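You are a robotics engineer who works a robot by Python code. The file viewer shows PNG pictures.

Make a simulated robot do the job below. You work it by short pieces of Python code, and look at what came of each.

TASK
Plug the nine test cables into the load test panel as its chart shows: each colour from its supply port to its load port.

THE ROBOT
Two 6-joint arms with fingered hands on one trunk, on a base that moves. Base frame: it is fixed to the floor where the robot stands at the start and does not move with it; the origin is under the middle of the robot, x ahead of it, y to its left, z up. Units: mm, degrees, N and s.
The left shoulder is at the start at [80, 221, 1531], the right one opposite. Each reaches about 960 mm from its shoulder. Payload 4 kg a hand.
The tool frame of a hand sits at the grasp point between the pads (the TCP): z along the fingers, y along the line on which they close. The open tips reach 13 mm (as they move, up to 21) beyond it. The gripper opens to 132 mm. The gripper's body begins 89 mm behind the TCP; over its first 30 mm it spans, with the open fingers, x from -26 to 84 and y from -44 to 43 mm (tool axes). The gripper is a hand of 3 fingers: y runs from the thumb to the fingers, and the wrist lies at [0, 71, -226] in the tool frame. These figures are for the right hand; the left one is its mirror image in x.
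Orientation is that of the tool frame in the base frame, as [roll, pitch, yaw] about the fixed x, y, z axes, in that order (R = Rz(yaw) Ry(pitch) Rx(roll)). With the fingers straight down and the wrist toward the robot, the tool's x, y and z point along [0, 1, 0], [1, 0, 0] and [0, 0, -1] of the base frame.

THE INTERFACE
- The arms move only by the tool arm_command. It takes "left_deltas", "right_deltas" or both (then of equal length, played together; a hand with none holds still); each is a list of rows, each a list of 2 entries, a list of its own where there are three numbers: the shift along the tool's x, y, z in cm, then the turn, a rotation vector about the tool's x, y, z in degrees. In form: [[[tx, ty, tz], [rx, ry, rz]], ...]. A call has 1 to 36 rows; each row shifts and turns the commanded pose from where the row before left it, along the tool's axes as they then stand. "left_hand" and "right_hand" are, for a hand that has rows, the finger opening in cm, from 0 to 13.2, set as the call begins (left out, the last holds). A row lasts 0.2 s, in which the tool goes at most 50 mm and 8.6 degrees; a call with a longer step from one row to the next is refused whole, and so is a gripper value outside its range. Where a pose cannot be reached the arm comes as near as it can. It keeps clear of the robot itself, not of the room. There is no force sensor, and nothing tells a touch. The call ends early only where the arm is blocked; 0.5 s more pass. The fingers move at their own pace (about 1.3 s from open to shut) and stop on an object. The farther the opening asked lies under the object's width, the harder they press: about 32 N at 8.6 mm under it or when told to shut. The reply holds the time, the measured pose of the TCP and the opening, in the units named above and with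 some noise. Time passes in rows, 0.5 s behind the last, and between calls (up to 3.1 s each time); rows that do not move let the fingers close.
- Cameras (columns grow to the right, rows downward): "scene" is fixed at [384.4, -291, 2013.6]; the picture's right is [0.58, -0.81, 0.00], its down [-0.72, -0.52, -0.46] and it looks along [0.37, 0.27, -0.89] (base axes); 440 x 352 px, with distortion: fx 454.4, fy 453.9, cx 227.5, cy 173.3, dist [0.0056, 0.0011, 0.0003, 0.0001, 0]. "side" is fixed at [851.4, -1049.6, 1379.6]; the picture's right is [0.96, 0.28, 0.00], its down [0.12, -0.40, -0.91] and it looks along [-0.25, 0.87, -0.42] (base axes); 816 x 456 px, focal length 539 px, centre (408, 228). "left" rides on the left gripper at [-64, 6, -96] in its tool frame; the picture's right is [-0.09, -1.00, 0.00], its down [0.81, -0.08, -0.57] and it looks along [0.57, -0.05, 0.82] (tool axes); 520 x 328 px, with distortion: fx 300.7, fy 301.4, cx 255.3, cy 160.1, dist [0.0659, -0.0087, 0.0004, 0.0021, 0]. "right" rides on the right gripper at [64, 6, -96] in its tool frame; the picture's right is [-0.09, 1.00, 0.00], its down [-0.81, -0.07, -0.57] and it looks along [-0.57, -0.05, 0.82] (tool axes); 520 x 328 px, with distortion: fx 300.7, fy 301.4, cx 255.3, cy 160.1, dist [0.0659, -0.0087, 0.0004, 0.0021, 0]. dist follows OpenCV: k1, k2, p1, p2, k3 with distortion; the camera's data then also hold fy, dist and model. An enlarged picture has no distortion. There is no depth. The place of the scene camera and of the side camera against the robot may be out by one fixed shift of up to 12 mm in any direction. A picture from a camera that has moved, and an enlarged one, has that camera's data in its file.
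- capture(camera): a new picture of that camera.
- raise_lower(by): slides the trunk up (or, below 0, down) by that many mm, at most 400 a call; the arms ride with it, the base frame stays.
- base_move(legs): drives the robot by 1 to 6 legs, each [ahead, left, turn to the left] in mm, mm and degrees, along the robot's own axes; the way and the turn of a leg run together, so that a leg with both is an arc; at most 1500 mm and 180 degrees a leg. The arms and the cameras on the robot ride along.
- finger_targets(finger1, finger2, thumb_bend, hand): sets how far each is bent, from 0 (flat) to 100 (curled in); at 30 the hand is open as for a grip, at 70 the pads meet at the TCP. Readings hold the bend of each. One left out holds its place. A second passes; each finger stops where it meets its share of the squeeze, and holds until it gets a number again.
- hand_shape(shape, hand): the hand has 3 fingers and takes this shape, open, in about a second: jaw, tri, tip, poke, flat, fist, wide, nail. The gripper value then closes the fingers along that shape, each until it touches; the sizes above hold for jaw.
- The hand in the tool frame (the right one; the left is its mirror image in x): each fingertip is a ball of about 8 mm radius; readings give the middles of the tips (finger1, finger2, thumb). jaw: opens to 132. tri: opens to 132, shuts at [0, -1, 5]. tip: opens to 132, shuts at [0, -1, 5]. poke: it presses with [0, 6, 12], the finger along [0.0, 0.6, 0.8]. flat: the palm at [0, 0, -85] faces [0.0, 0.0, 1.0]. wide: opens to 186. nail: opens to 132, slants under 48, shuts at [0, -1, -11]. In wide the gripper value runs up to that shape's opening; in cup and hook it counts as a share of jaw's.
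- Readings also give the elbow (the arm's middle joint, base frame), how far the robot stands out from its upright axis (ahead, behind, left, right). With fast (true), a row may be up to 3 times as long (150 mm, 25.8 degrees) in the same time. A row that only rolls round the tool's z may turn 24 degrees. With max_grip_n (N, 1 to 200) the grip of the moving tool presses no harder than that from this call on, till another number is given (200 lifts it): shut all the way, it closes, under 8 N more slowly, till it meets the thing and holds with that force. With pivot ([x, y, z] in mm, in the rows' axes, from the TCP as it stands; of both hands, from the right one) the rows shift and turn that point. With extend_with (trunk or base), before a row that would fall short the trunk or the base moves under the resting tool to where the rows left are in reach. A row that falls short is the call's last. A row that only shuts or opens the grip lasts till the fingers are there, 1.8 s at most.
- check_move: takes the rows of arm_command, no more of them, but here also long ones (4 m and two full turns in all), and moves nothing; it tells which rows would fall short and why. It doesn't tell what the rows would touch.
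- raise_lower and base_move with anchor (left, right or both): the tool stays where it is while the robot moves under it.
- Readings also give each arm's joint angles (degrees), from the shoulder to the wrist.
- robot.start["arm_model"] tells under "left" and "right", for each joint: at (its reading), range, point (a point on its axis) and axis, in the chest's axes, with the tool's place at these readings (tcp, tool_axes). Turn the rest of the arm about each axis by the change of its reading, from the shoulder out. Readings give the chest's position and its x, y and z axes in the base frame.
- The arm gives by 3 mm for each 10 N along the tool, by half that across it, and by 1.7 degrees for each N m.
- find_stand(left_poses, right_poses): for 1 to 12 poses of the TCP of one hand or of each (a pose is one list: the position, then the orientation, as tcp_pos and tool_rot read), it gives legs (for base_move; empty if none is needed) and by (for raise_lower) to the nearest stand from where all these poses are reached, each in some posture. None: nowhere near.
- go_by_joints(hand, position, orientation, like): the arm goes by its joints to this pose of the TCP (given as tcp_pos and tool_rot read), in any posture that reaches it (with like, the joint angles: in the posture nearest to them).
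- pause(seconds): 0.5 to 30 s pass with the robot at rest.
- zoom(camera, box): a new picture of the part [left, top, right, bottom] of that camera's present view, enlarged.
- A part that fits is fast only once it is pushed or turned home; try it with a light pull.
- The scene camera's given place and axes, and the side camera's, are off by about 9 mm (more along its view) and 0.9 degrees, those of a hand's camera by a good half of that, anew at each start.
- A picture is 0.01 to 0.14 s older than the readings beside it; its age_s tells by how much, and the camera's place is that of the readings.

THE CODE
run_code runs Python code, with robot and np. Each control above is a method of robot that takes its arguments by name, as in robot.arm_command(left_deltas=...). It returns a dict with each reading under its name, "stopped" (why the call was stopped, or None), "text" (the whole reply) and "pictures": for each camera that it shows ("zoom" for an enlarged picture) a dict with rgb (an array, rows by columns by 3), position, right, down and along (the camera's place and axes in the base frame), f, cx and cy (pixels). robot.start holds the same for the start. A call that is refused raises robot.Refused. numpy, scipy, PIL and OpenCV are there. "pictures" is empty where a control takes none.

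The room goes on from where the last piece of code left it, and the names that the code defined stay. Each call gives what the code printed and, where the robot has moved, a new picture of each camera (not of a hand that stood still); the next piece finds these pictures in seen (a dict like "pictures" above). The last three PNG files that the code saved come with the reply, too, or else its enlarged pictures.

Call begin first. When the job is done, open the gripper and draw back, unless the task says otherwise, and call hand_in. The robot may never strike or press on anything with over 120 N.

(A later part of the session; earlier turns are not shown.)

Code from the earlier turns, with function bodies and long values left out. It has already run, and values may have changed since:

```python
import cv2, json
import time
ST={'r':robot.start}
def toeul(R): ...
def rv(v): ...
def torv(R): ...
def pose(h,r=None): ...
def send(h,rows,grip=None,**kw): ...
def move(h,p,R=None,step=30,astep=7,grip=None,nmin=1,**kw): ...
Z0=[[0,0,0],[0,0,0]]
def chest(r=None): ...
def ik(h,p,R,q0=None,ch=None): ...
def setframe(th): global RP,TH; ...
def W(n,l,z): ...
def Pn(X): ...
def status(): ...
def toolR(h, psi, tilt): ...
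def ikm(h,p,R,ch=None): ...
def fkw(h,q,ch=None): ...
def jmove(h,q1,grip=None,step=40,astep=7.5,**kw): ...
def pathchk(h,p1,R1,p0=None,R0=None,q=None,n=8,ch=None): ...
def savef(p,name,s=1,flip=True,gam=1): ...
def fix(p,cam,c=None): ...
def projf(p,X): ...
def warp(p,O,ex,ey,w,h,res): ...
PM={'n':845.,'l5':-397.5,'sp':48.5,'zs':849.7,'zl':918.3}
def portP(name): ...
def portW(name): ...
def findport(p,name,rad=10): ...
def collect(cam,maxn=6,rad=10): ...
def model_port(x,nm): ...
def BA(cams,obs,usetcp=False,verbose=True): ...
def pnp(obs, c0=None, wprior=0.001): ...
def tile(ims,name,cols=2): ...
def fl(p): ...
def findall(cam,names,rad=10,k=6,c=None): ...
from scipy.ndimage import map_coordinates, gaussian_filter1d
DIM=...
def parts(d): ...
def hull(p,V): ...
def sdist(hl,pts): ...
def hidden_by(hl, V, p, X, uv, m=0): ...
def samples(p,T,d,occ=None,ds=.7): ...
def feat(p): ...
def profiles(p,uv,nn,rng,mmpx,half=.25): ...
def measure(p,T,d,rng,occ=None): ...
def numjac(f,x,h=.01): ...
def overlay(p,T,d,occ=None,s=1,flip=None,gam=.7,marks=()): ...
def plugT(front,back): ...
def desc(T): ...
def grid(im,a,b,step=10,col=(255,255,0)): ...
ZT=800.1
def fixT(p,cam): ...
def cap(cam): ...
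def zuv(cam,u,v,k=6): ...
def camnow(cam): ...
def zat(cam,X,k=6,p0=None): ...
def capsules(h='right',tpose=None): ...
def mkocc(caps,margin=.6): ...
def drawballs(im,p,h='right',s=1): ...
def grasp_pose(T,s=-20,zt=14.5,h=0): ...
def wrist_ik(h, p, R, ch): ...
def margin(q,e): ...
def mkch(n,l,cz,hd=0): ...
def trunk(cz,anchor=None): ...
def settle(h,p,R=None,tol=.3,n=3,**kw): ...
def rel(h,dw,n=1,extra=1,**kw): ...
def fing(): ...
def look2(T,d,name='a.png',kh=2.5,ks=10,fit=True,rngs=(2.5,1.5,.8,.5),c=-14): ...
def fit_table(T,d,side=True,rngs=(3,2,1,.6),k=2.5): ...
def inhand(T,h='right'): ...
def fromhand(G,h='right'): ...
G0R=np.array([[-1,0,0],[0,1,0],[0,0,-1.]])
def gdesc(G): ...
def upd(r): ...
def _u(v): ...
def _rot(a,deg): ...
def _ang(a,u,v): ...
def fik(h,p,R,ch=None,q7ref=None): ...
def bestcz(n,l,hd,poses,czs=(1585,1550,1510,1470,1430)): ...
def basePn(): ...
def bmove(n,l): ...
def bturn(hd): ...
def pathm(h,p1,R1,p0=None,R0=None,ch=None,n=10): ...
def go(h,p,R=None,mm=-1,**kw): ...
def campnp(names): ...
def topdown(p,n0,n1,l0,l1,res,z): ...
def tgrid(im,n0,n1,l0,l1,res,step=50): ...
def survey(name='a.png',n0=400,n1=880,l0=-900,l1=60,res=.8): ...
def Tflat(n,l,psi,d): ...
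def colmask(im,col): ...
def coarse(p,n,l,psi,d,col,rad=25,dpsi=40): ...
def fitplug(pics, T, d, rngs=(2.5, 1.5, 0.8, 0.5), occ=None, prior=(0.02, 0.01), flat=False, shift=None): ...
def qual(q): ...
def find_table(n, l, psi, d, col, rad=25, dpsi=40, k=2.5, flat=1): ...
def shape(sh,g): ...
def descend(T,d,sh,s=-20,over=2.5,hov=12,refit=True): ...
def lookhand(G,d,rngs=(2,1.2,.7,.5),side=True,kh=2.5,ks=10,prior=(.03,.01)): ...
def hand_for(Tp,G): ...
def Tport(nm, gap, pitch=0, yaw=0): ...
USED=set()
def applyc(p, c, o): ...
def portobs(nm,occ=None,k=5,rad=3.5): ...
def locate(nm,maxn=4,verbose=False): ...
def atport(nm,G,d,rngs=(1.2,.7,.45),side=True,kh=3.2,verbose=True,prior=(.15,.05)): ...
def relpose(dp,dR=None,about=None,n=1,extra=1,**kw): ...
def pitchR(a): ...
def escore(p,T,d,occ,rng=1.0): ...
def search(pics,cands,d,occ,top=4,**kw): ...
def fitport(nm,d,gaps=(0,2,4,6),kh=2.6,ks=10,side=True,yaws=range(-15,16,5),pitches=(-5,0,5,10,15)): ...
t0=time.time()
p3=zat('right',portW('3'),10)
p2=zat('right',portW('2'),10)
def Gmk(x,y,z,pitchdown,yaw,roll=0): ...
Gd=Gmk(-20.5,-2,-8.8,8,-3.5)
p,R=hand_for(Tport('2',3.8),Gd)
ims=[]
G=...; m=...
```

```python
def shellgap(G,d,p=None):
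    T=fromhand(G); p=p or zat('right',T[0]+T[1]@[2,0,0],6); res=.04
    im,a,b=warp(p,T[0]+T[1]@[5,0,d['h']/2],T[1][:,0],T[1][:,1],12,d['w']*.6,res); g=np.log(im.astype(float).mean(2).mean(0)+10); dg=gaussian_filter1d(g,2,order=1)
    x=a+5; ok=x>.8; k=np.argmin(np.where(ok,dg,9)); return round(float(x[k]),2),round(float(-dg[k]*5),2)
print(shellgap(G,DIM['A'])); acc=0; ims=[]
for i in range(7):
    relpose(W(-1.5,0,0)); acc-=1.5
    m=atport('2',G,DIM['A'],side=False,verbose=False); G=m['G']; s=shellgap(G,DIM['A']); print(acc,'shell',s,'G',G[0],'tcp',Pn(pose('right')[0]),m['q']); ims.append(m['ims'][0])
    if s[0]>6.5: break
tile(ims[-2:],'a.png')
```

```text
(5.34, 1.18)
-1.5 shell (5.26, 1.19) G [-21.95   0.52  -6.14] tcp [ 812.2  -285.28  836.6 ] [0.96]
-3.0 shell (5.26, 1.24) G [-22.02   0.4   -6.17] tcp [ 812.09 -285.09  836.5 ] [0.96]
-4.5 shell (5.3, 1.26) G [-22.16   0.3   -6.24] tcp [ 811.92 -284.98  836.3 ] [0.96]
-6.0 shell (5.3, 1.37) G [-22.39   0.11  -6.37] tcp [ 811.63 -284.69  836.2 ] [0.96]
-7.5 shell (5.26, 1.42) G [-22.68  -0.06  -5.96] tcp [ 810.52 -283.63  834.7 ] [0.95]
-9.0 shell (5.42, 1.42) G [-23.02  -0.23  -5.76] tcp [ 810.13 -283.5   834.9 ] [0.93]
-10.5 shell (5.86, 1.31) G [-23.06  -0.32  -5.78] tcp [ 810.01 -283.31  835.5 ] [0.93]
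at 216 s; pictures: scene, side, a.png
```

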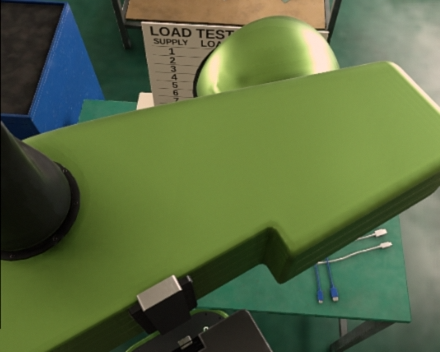

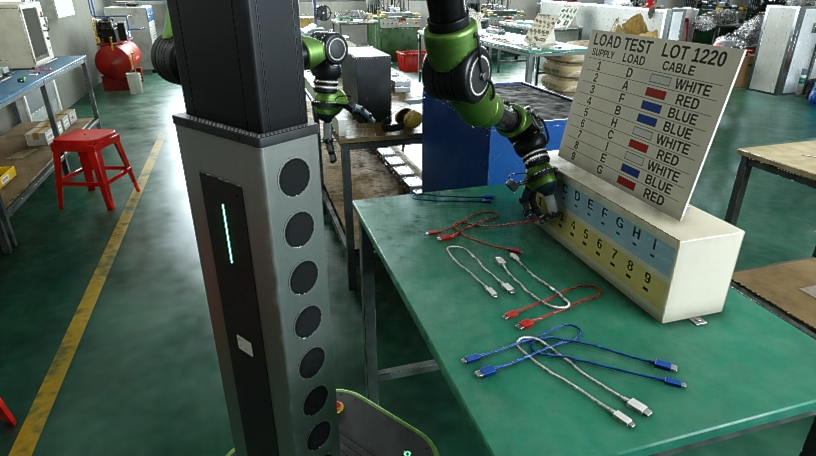

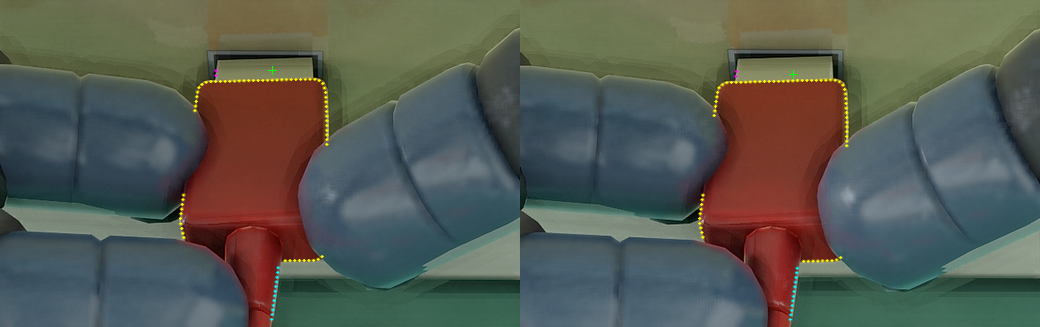

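```python
relpose(W(-10,0,0),n=3); relpose(W(-40,0,0),n=3); print(fing())
T,G,i1,_=lookhand(G,DIM['A'])
Td=(W(740,-330,880),RP@rv([0,0,-75])@rv([0,-15,0])); p,R=hand_for(Td,G); print(pathm('right',p,R))
Td=(W(750,-340,850),RP@rv([0,0,-85])@rv([0,0,0])); p,R=hand_for(Td,G); print(pathm('right',p,R))
Td=(W(750,-340,850),RP@rv([0,0,-100])@rv([0,0,0])); p,R=hand_for(Td,G); print(pathm('right',p,R))
tile(i1,'a.png')
```

```text
w 9.8 tips [[11.8, 11.4, -10.0], [-12.2, 16.0, -11.0], [0.2, -11.2, -13.5]]
t218.8 pos [ 777.34 -282.65  845.29] yaw 0.1 pitch(up+) 2.1 roll -4.5 | inhand [-21.75  -0.04  -8.24] rot(roll,pitch,yaw in plug axes) [-4.88  4.69 -5.82] sh [-0.4 -0.6 -1.5] [0.88, 0.6]
(np.float64(0.623902436546544), array([  -3.83,    8.65,    0.  ,   64.71,   -5.2 , -114.38,   23.31]))
(np.float64(7.54327497147618), array([   7.11,    7.8 ,    0.  ,   63.85,    5.84, -106.98,   17.91]))
(np.float64(7.755815363521876), array([   9.51,    8.6 ,    0.  ,   62.82,   13.17, -104.77,   30.14]))
at 219 s; pictures: scene, right, side, a.png
```

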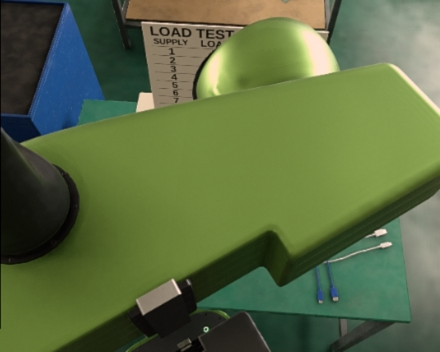

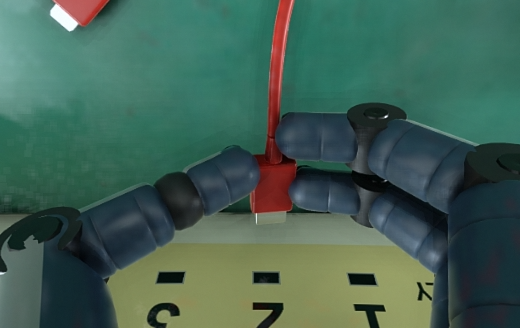

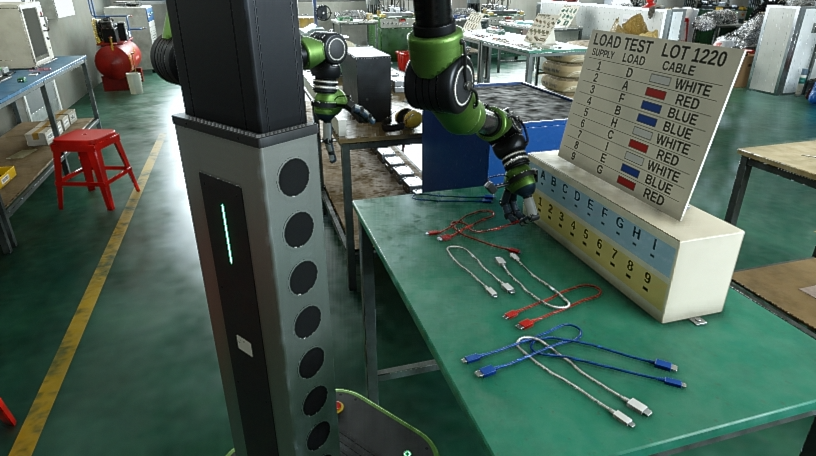

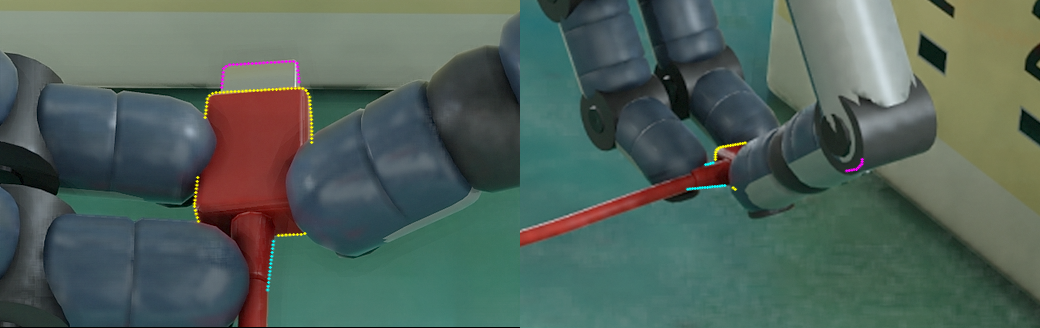

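```python
ims=[]
for n,l in [(655,-868),(583,-621),(460,-718),(628,-508),(570,-232),(775,-797)]:
    p=zat('side',W(n,l,804),24); ims.append(cv2.resize(overlay(p,None,None),(408,228)))
tile(ims,'a.png',3)
```

```text
at 219 s; pictures: a.png
```

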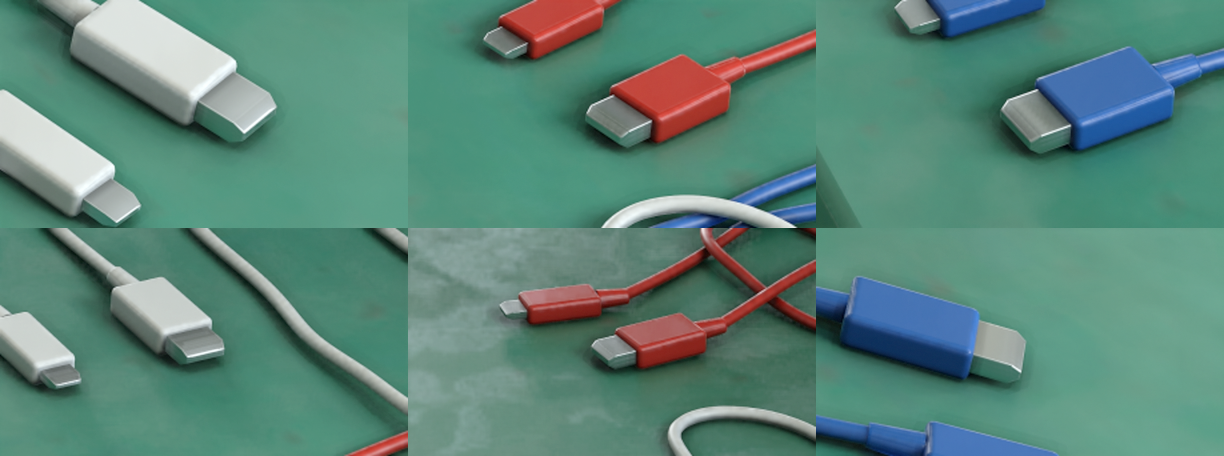

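```python
def align(nm,G,d,gap,pitch=0,it=2,side=False):
    m=atport(nm,G,d,side=side)
    for i in range(it):
        Td=Tport(nm,gap,pitch); relpose(Td[0]-m['T'][0],Td[1]@m['T'][1].T,m['T'][0]); m=atport(nm,m['G'],d,side=side)
    return m
m=align('2',G,DIM['A'],8.8+22,it=1); m=align('2',m['G'],DIM['A'],8.8+8,it=1); G=m['G']
e=m['tip']; relpose(W(-e[0]-2,-e[1],-e[2]),n=2); ims=[]; acc=-2
for i in range(7):
    if i: relpose(W(1.5,0,0)); acc+=1.5
    m=atport('2',G,DIM['A'],side=False,verbose=False); G=m['G']; p=zat('right',portW('2')+W(-2,0,0),8); s=shellgap(G,DIM['A'],p); print(acc,'shell',s,'G',G[0],'ypr',m['ang'],m['q']); ims.append(overlay(p,None,None,gam=.5)[40:290,60:460])
tile(ims[1:],'a.png',3)
```

```text
t218.8 tip-port [-49.83  -0.1    1.63] ypr [ 0.   3.1 -7.1] | G [-21.9   -0.04  -8.12] [-7.5  3.9 -5.8] c [-0.5 -0.6 -0.5] sh [0. 0. 0.] 213 [0.98] w 9.8
t219.8 tip-port [-22.01   0.32  -0.21] ypr [-0.3  0.9 -1. ] | G [-22.27  -0.03  -7.81] [-8.4  3.2 -6. ] c [0.2 0.1 0.7] sh [0. 0. 0.] 2 [0.88] w 9.8
t219.8 tip-port [-21.96   0.33  -0.24] ypr [-0.3  1.  -1. ] | G [-22.32  -0.03  -7.76] [-8.4  3.1 -6. ] c [0.2 0.1 0.7] sh [0. 0. 0.] 2 [0.91] w 9.8
t220.7 tip-port [-7.98  0.05 -0.24] ypr [ 0.   0.2 -0.4] | G [-22.3   -0.04  -7.8 ] [-8.6  3.1 -6. ] c [ 0.1  0.7 -0.3] sh [0. 0. 0.] 2 [0.94] w 9.8
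-2 shell (7.86, 1.93) G [-22.47  -0.05  -7.66] ypr [ 0.04  0.44 -0.43] [0.94]
-0.5 shell (7.98, 1.68) G [-22.22  -0.05  -7.83] ypr [ 0.16 -0.28 -0.45] [0.96]
1.0 shell (7.82, 1.37) G [-22.05  -0.03  -7.27] ypr [ 0.36 -1.52 -0.54] [0.93]
2.5 shell (7.58, 1.33) G [-22.03   0.14  -6.95] ypr [ 0.76 -1.93 -0.43] [0.92]
4.0 shell (7.34, 1.24) G [-21.91   0.    -6.94] ypr [ 0.49 -2.11 -0.68] [0.95]
5.5 shell (6.9, 1.17) G [-21.91   0.18  -7.28] ypr [ 0.75 -1.23 -0.74] [0.91]
7.0 shell (5.98, 1.23) G [-21.86   0.2   -7.2 ] ypr [ 0.62 -1.   -1.28] [0.96]
at 225 s; pictures: scene, right, side, a.png
```

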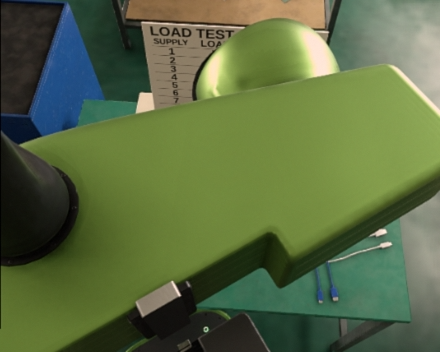

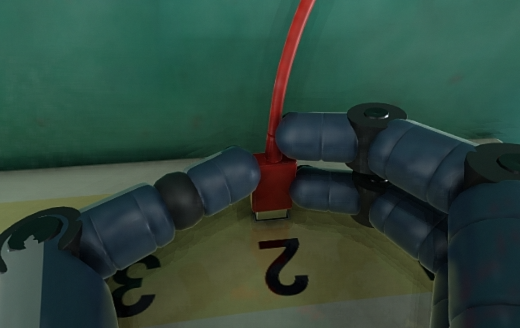

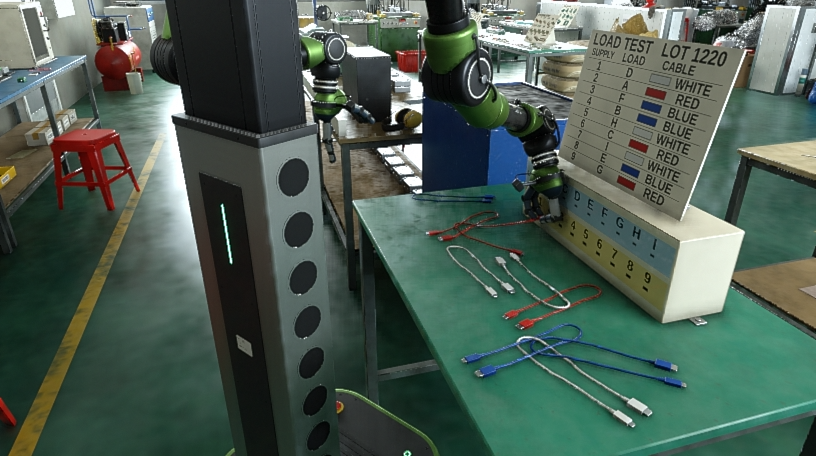

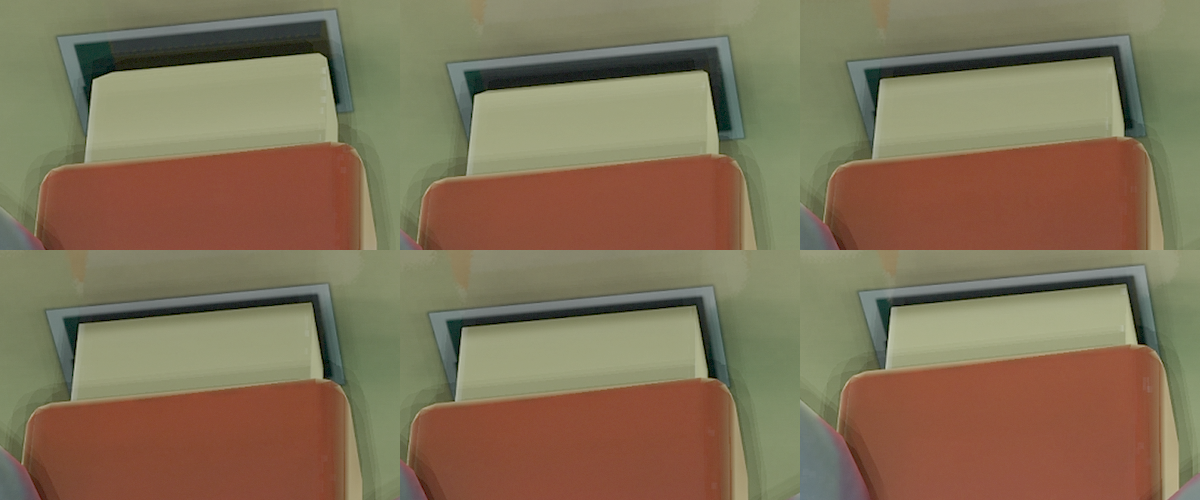

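```python
ims=[]
for i in range(4):
    relpose(W(1.5,0,0)); acc+=1.5
    m=atport('2',G,DIM['A'],side=False,verbose=False); G=m['G']; p=zat('right',portW('2')+W(-2,0,0),8); s=shellgap(G,DIM['A'],p); print(acc,'shell',s,'G',G[0],'ypr',m['ang'],m['q'],Pn(pose('right')[0]),ST['r']['right_tool_rot'],Pn(ST['r']['chest position'])); ims.append(overlay(p,None,None,gam=.5)[40:290,60:460])
tile(ims,'a.png',2)
```

```text
8.5 shell (5.5, 1.24) G [-21.73   0.21  -7.97] ypr [ 0.41  0.36 -2.02] [0.98] [ 811.23 -284.2   834.5 ] [172.1, 3.6, -141.9] [ 248.27 -332.19 1576.8 ]
10.0 shell (5.1, 1.32) G [-21.55   0.25  -8.13] ypr [ 0.45  0.57 -1.98] [0.98] [ 811.81 -284.21  834.4 ] [172.1, 3.6, -141.9] [ 248.05 -332.17 1576.8 ]
11.5 shell (4.5, 1.22) G [-21.4    0.28  -7.67] ypr [ 0.49 -0.37 -1.97] [0.93] [ 812.2  -283.03  835.2 ] [172.0, 3.6, -142.0] [ 247.82 -332.15 1576.8 ]
13.0 shell (1.34, 1.62) G [-21.43   0.28  -7.79] ypr [ 0.5  -0.44 -1.02] [0.87] [ 815.49 -283.81  834.5 ] [172.0, 3.7, -142.0] [ 248.32 -332.11 1576.8 ]
at 228 s; pictures: scene, right, side, a.png
```

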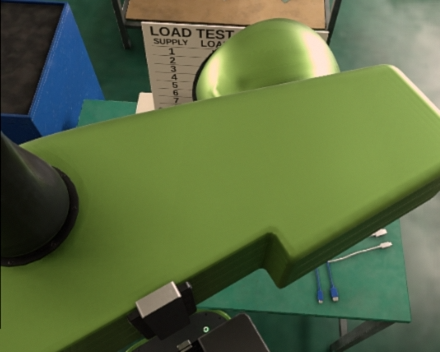

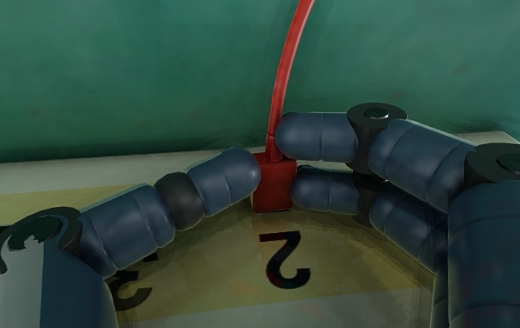

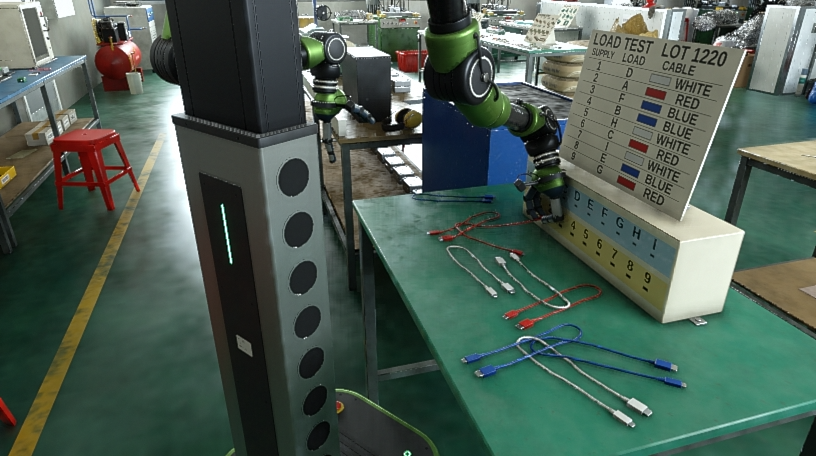

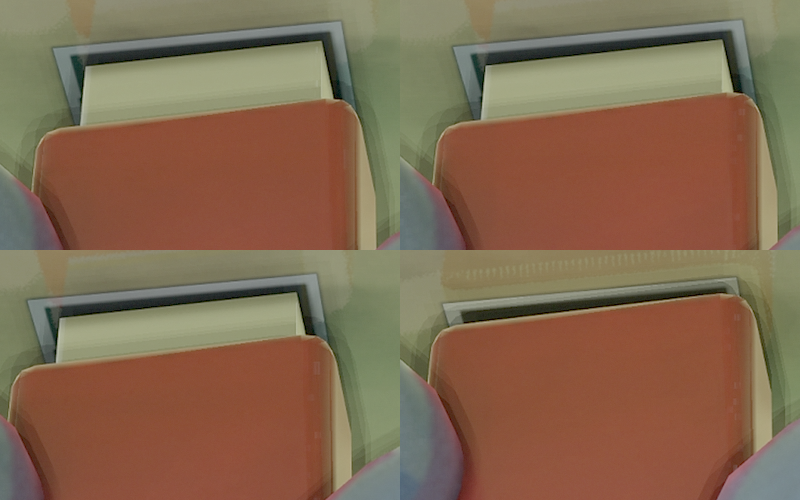

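```python
ims=[]
for dn in (1.5,1.5,-4,-3,-2,-2):
    relpose(W(dn,0,0)); acc+=dn
    m=atport('2',G,DIM['A'],side=False,verbose=False); G=m['G']; p=zat('right',portW('2')+W(-2,0,0),8); s=shellgap(G,DIM['A'],p); print(acc,'shell',s,'G',G[0],'ypr',m['ang'],m['q'],Pn(pose('right')[0]),ST['r']['right_tool_rot'],Pn(ST['r']['chest position'])); ims.append(overlay(p,None,None,gam=.5)[40:290,60:460])
tile(ims,'a.png',3)
```

```text
14.5 shell (1.26, 1.12) G [-21.41   0.65  -7.89] ypr [ 1.39 -0.45 -0.01] [0.87] [ 816.3  -284.79  836.  ] [172.2, 3.6, -141.8] [ 248.84 -332.79 1578.1 ]
16.0 shell (1.3, 0.98) G [-21.33   0.94  -7.86] ypr [ 1.66 -0.04 -1.37] [0.95] [ 815.67 -284.28  835.7 ] [172.3, 3.7, -141.8] [ 247.45 -333.68 1578.1 ]
12.0 shell (1.3, 1.0) G [-21.69   0.58  -7.71] ypr [ 1.08 -0.22 -1.77] [0.98] [ 815.3  -283.92  835.9 ] [172.0, 3.6, -141.8] [ 249.72 -333.46 1577.9 ]
9.0 shell (1.22, 0.9) G [-22.14   0.38  -7.54] ypr [ 0.45  0.1  -1.41] [0.87] [ 815.73 -284.55  835.4 ] [171.9, 3.6, -142.0] [ 250.7  -332.65 1578.4 ]
7.0 shell (1.02, 0.67) G [-22.42   0.19  -7.62] ypr [ 0.26  0.01 -0.38] [0.92] [ 815.34 -284.42  835.6 ] [171.8, 3.6, -142.0] [ 251.77 -332.27 1577.9 ]
5.0 shell (1.02, 0.83) G [-22.79  -0.08  -7.3 ] ypr [-0.37  0.06 -1.33] [0.95] [ 815.63 -283.78  834.7 ] [171.6, 3.5, -142.0] [ 251.67 -333.74 1577.8 ]
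at 231 s; pictures: scene, side, a.png
```

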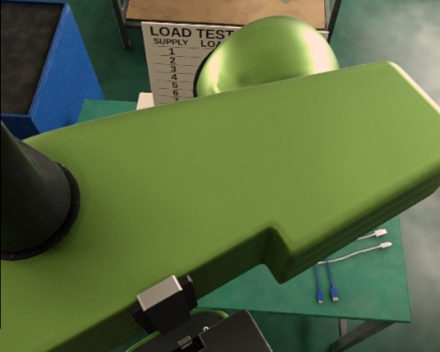

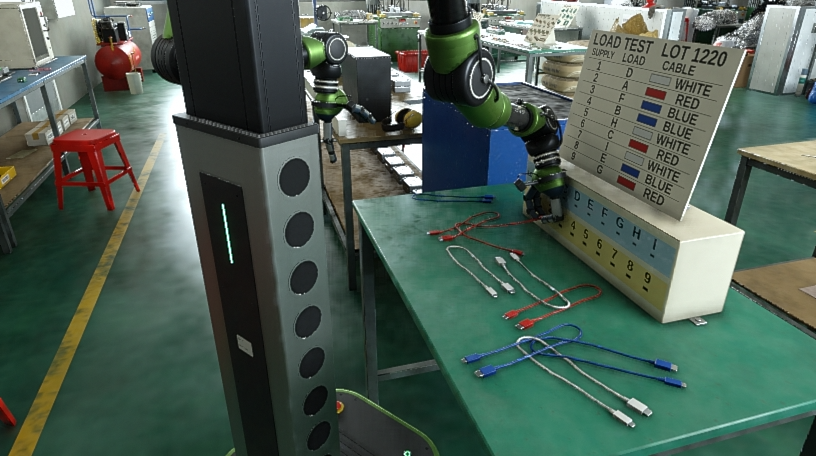

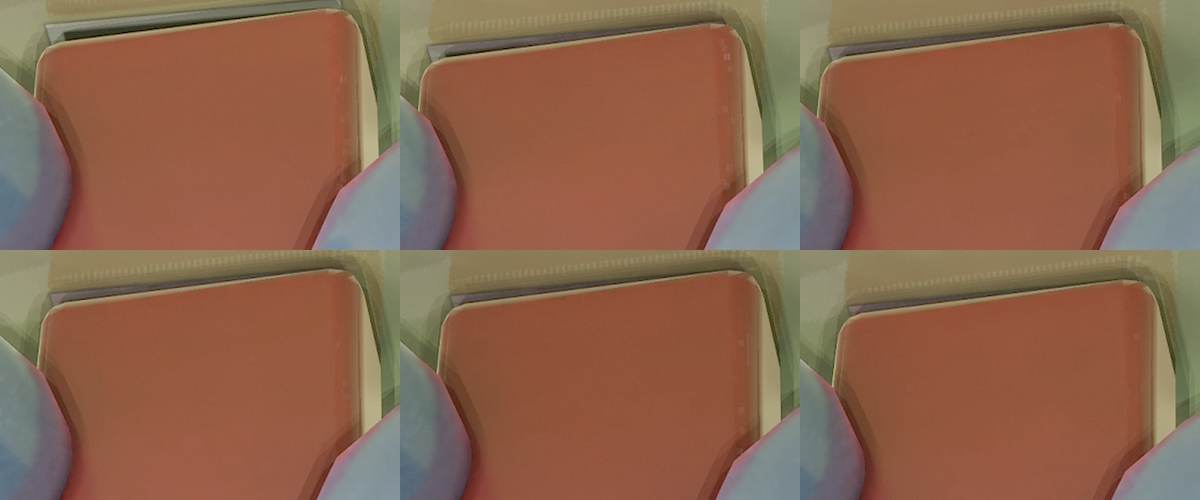

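```python
ims=[]
for dn in (7,4,2.5,-10):
    relpose(W(dn,0,0),n=3); acc+=dn
    m=atport('2',G,DIM['A'],side=False,verbose=False); G=m['G']; p=zat('right',portW('2')+W(-2,0,0),8); print(acc,'G',G[0],'ypr',m['ang'],m['q'],Pn(pose('right')[0]),ST['r']['right_tool_rot'],Pn(ST['r']['chest position'])); ims.append(overlay(p,None,None,gam=.5)[40:290,60:460])
r=send('right',[Z0]*2,grip=28,max_grip_n=200); relpose(W(-15,0,25),n=4); USED.add('2')
m=fitport('2',DIM['A'],gaps=(0,1.5),yaws=(-5,0,5),pitches=(0,4))
tile(ims,'a.png',2); p=zat('side',portW('2')+W(-8,0,0),24); tile([m['ims'][0],overlay(p,None,None)],'b.png')
```

```text
12.0 G [-22.33   0.41  -7.33] ypr [ 0.41  0.28 -2.18] [0.94] [ 817.08 -284.1   836.1 ] [171.9, 3.4, -142.0] [ 249.09 -332.95 1577.1 ]
16.0 G [-21.86   0.81  -7.42] ypr [ 1.23  0.65 -1.4 ] [0.94] [ 815.85 -284.74  834.7 ] [171.9, 3.5, -141.8] [ 246.92 -332.64 1578.6 ]
18.5 G [-21.56   0.84  -7.62] ypr [ 1.01  1.07 -2.12] [0.95] [ 816.18 -284.6   834.5 ] [172.1, 3.6, -141.9] [ 246.91 -333.22 1578.5 ]
8.5 G [-22.42   0.21  -7.49] ypr [ 0.2   0.27 -1.7 ] [0.96] [ 815.07 -282.6   834.2 ] [171.8, 3.5, -141.9] [ 250.11 -333.58 1577.4 ]
t237.7 2 front-port [ 0.87  0.57 -0.1 ] ypr [ 0.4  1.6 -2.2] [0.82, 0.93]
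at 238 s; pictures: scene, right, side, a.png, b.png
```

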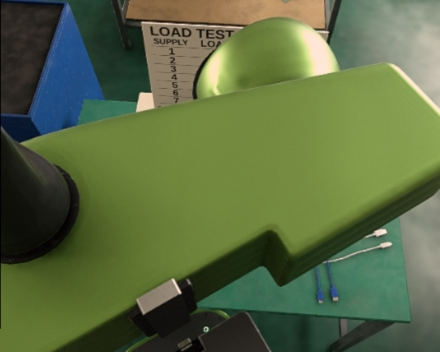

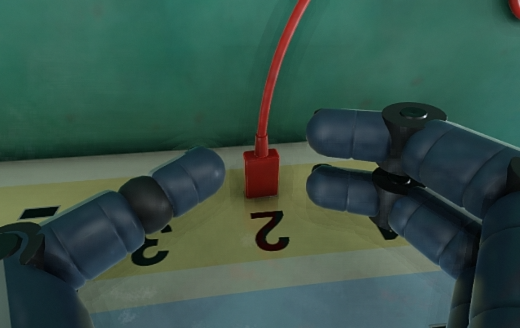

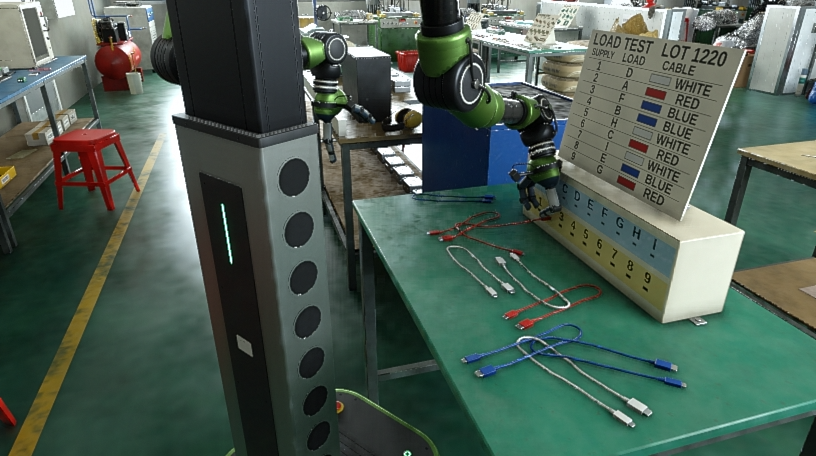

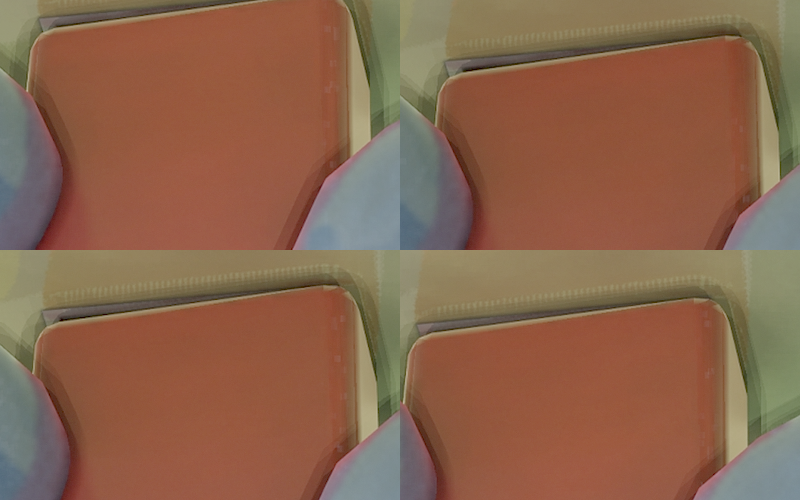

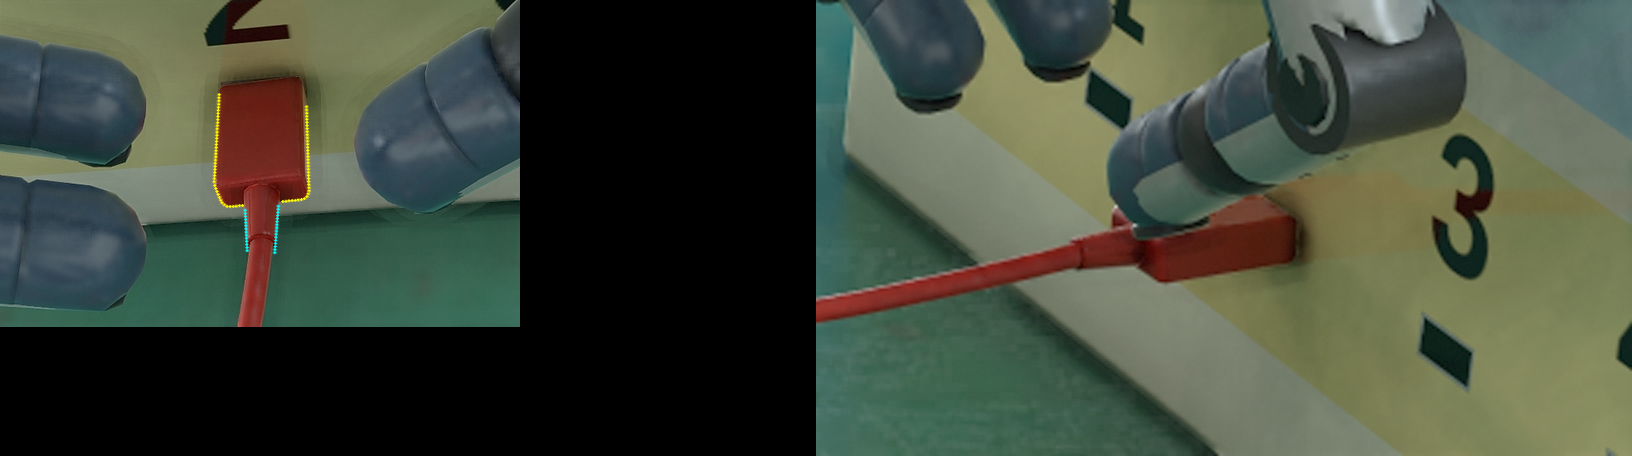

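```python
r=go('right',W(760,-300,880),toolR('right',0,5),step=15)
r=go('right',W(680,-260,850),toolR('right',-55,0),step=20)
survey('a.png')
```

```text
at 241 s; pictures: scene, right, side, a.png
```

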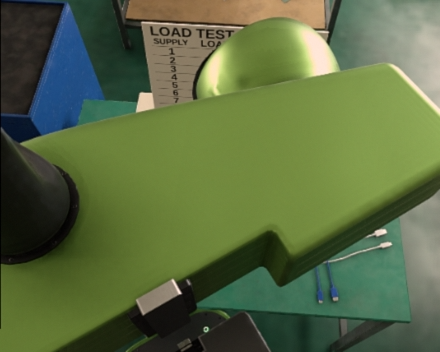

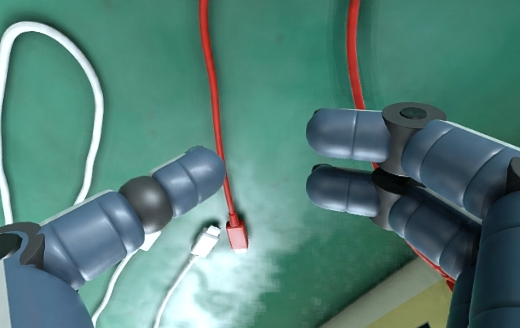

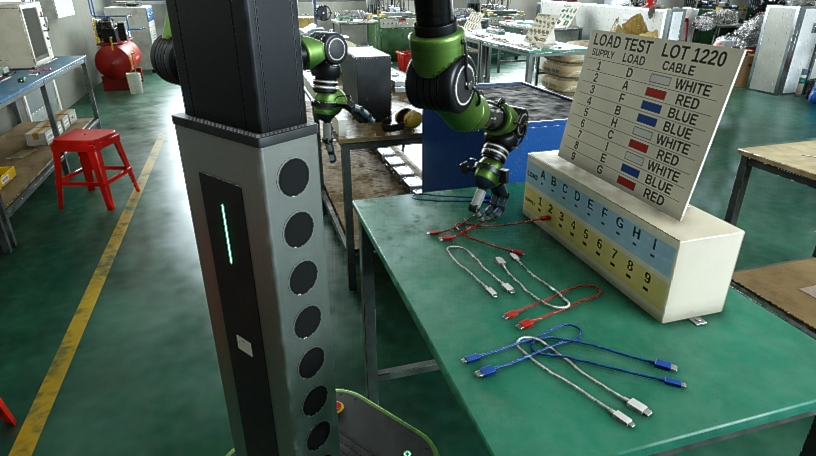

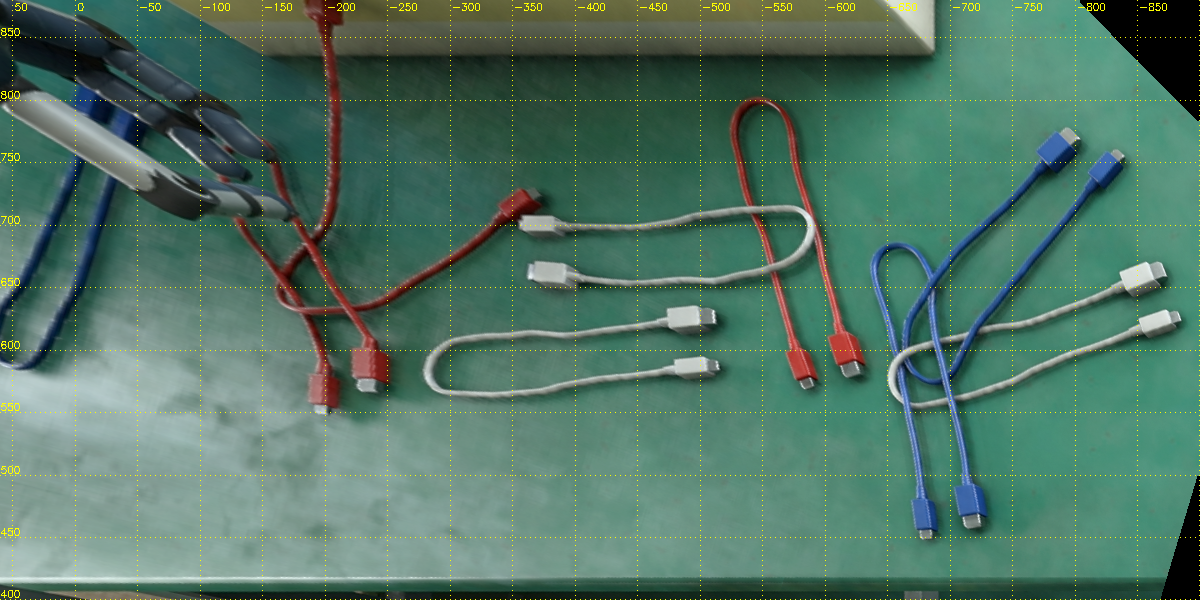

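```python
def psi_of(T): R=RP.T@T[1]; return np.degrees(np.arctan2(R[1,0],R[0,0]))
def grasp_pose(T,s=-20,h=0,tilt=3,roll=1.5,yaw=2,y=.5):
    Rt=toolR('right',psi_of(T)+yaw,tilt)@rv([roll,0,0]); c=T[0]+T[1]@np.array([s,y,0]); c[2]=ZT+h
    return c-Rt@np.array([0,0,-2.]),Rt
def travel(p,R,zsafe=880,step=25,astep=7,grip=None,via=None):
    p0,R0=pose('right')
    if p0[2]<zsafe-5:
        for z in np.arange(zsafe,p0[2],-10):
            if pathm('right',np.r_[p0[:2],z],R0)[0]>0: go('right',np.r_[p0[:2],z],R0,step=15); break
    for v in (via or []): go('right',v[0],v[1],step=step,astep=astep,grip=grip)
    for z in np.arange(max(zsafe,p[2]),p[2]-.1,-10):
        if pathm('right',np.r_[p[:2],z],R)[0]>0: break
    else: z=p[2]
    go('right',np.r_[p[:2],z],R,step=step,astep=astep,grip=grip)
    if z>p[2]+.5: go('right',p,R,step=15)
def pick(T,d,s=-19.5,over=3,tilt=3,roll=1.5,F1=5,F2=12,lift=16,op=10,show=True):
    shape('nail',d['W']+op)
    p,R=grasp_pose(T,s,16,tilt,roll); go('right',p,R,step=12); send('right',[Z0])
    pc=zat('right',T[0]+T[1]@[-12,0,0],2.5); occ=mkocc(capsules()); T2,_,q=fitplug([pc],T,d,(2.5,1.2,.6),occ=occ,flat=1); ims=[overlay(pc,T2,d,occ)]
    if qual(q)[0]>.6: T=T2
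    else: print('refit poor',qual(q)); return None,None,ims
    p,R=grasp_pose(T,s,-over,tilt,roll); move('right',p,R,step=5); send('right',[Z0])
    pc=zat('right',T[0]+T[1]@[-12,0,0],2.5); T,_,q=fitplug([pc],T,d,(2,1,.5),occ=mkocc(capsules()),flat=.3); G=inhand(T); print('down',Pn(pose('right')[0]),gdesc(G),qual(q))
    send('right',[Z0],grip=0,max_grip_n=F1); send('right',[Z0]*3); print(fing())
    T,G,i1,q=lookhand(G,d,rngs=(3,2,1,.5),side=False); ims+=i1
    rel('right',[0,0,lift],n=2)
    T,G,i2,q=lookhand(G,d,side=False)
    if ST['r']['right_grip_width']>2 and q[0]>.6 and F2:
        send('right',[Z0]*2,grip=0,max_grip_n=F2); print(fing()); T,G,i2,q=lookhand(G,d)
    ims+=i2; ok=ST['r']['right_grip_width']>2 and q[0]>.6
    print('HELD' if ok else 'NOT HELD',fing())
    return (T if ok else None),G,ims
travel(W(662,-395,850),toolR('right',88,0),via=[(W(680,-330,880),toolR('right',15,0))],grip=40); status()
TA,i0=find_table(662,-378,88,DIM['A'],'w',12); tile([i0],'a.png',1)
```

```text
left [409.2   16.25 998.9 ] [148.0, -0.1, 151.3] w 131.8 q [-4.9, -29.8, 0.0, 125.3, -0.1, -103.5, -0.2]
right [ 661.99 -394.9   849.4 ] [180.0, -0.1, -59.9] w 39.8 q [6.5, -27.1, 0.0, 97.3, -31.2, -38.4, -131.0]
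base [388.3, -150.4, 66.4] chest [388.8, -149.8, 1576.8] t 248.2
coarse 0.96 pos [ 660.26 -375.48  804.07] yaw 84.7 pitch(up+) -0.2 roll -0.0 [1.0]
at 248 s; pictures: scene, right, side, a.png
```

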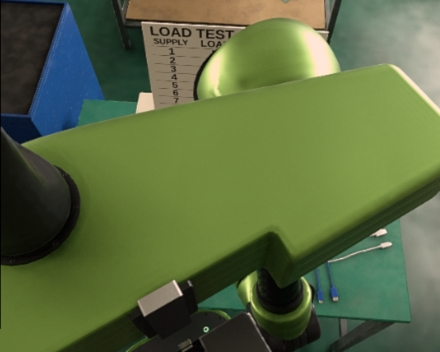

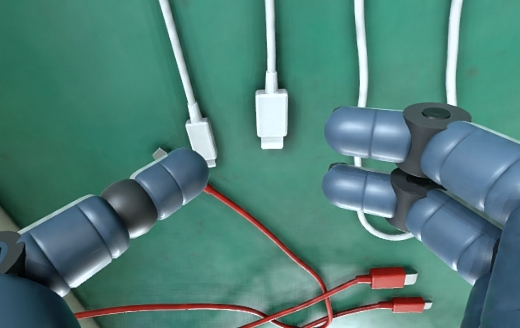

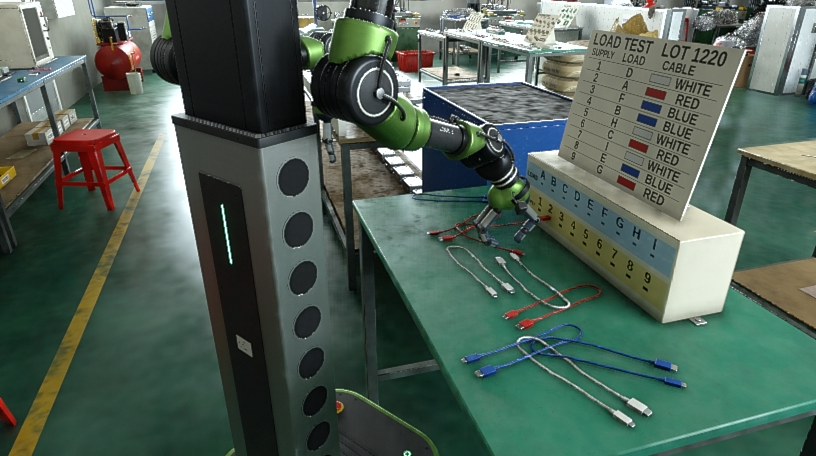

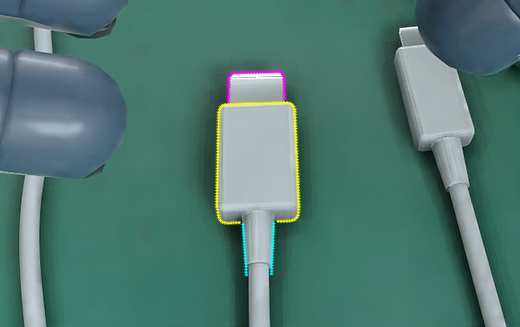

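```python
T,G,ims=pick(TA,DIM['A']); tile(ims,'a.png')
```

```text
down [ 660.48 -393.35  797.5 ] inhand [-18.82  -0.88  -5.12] rot(roll,pitch,yaw in plug axes) [ 1.57  4.36 -1.72] [0.99]
w 11.5 tips [[12.4, 9.8, -11.9], [-11.9, 13.8, -10.8], [0.0, -15.2, -13.2]]
t254.3 pos [ 661.81 -375.33  804.15] yaw 82.4 pitch(up+) -1.1 roll 0.2 | inhand [-18.69  -1.57  -5.65] rot(roll,pitch,yaw in plug axes) [ 1.75  4.49 -4.01] sh [0. 0. 0.] [0.9]
t255.6 pos [ 661.54 -376.09  816.92] yaw 82.2 pitch(up+) -0.4 roll 1.1 | inhand [-18.74  -1.66  -5.44] rot(roll,pitch,yaw in plug axes) [ 2.44  3.61 -4.26] sh [0. 0. 0.] [0.94]
w 10.1 tips [[11.5, 8.7, -10.4], [-12.5, 13.9, -11.7], [0.1, -12.3, -12.1]]
t256.3 pos [ 661.36 -376.13  817.86] yaw 82.4 pitch(up+) 3.1 roll -2.0 | inhand [-19.29  -1.66  -5.94] rot(roll,pitch,yaw in plug axes) [-0.8   0.21 -4.13] sh [-0.8 -0.1 -0.8] [0.94, 0.96]
HELD w 10.1 tips [[11.5, 8.7, -10.4], [-12.5, 13.9, -11.7], [0.1, -12.3, -12.1]]
at 256 s; pictures: scene, right, side, a.png
```

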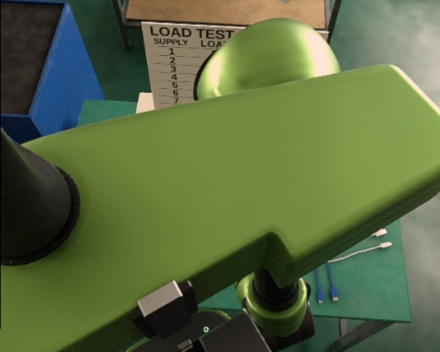

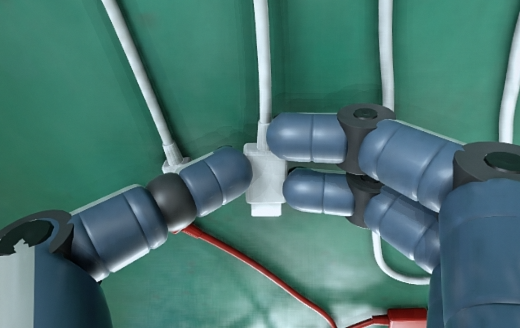

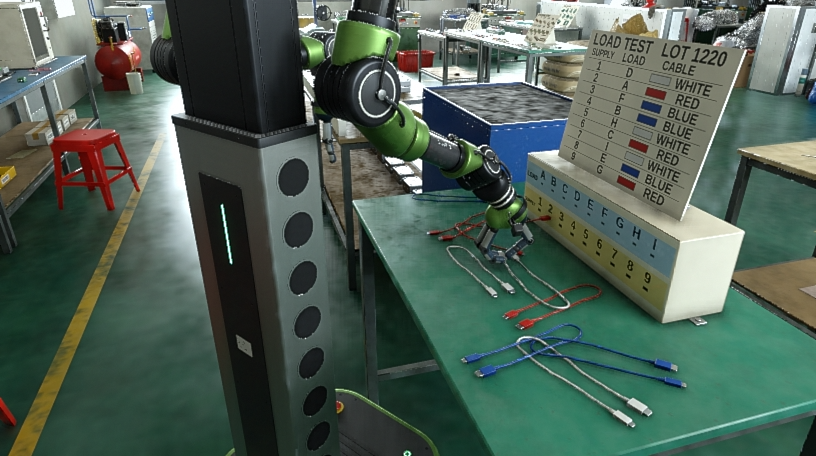

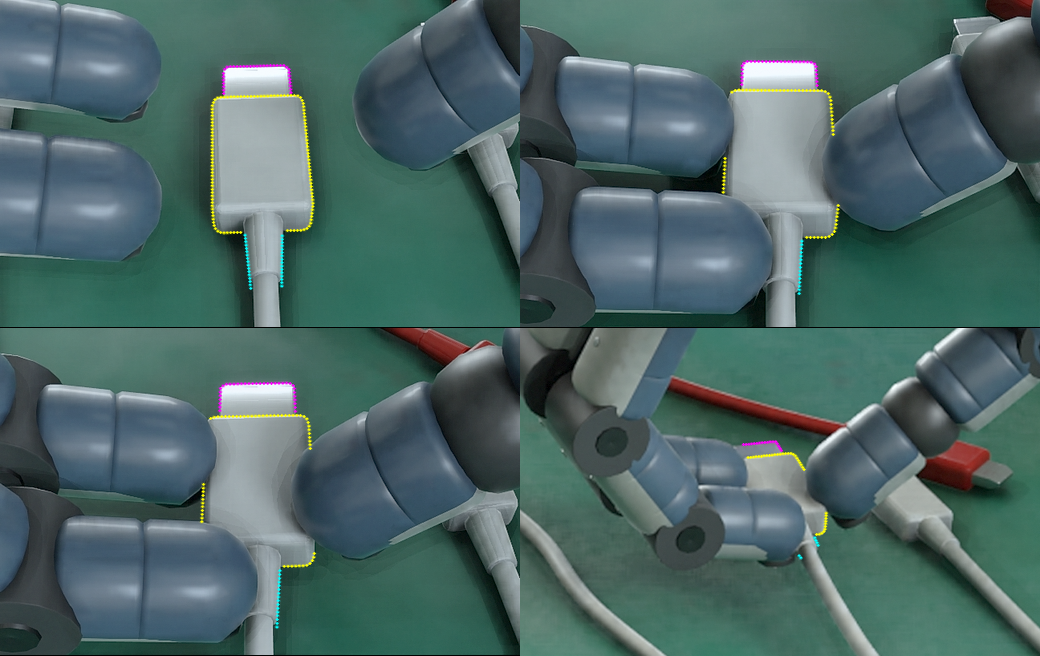

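```python
def carry(nm,G,d,via=(),gap=34,pitch=0,up=28):
    rel('right',[0,0,up],n=4)
    for v in via: go('right',*hand_for(v,G),step=14,astep=5)
    go('right',*hand_for(Tport(nm,gap,pitch),G),step=14,astep=5); send('right',[Z0])
    if ST['r']['right_grip_width']<2: print('LOST',fing()); return None
    m=atport(nm,G,d,rngs=(2.5,1.5,.8,.45),side=False,prior=(.05,.02)); return m
def tilt_of(R): Rn=RP.T@R; return np.degrees(np.arctan2(Rn[0,2],-Rn[2,2]))
m=carry('5',G,DIM['A']); G=m['G']; print(tilt_of(pose('right')[1]))
if m['q'][0]>.6: m=align('5',G,DIM['A'],8.8+8,pitch=1.5,it=1); G=m['G']; print(tilt_of(pose('right')[1]))
tile(m['ims'],'a.png',1)
```

```text
t262.4 tip-port [-24.46   0.93  -1.59] ypr [ 0.1 -1.  -0.1] | G [-18.82  -1.64  -6.28] [-0.9  1.  -4.1] c [-0.5  0.2 -1.1] sh [0. 0. 0.] 5 [0.97] w 10.1
0.0411370871666327
t262.4 tip-port [-24.45   0.93  -1.62] ypr [ 0.1 -1.  -0.1] | G [-18.81  -1.64  -6.28] [-0.9  1.1 -4.1] c [-0.5  0.2 -1.1] sh [0. 0. 0.] 5 [0.97] w 10.1
t263.4 tip-port [-9.01 -0.34  1.13] ypr [ 0.1  1.5 -0.2] | G [-18.78  -1.64  -6.27] [-1.   1.1 -4.1] c [ 0.7 -0.3  0.5] sh [0. 0. 0.] 5 [0.96] w 10.0
2.541808047880371
at 263 s; pictures: scene, right, side, a.png
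```

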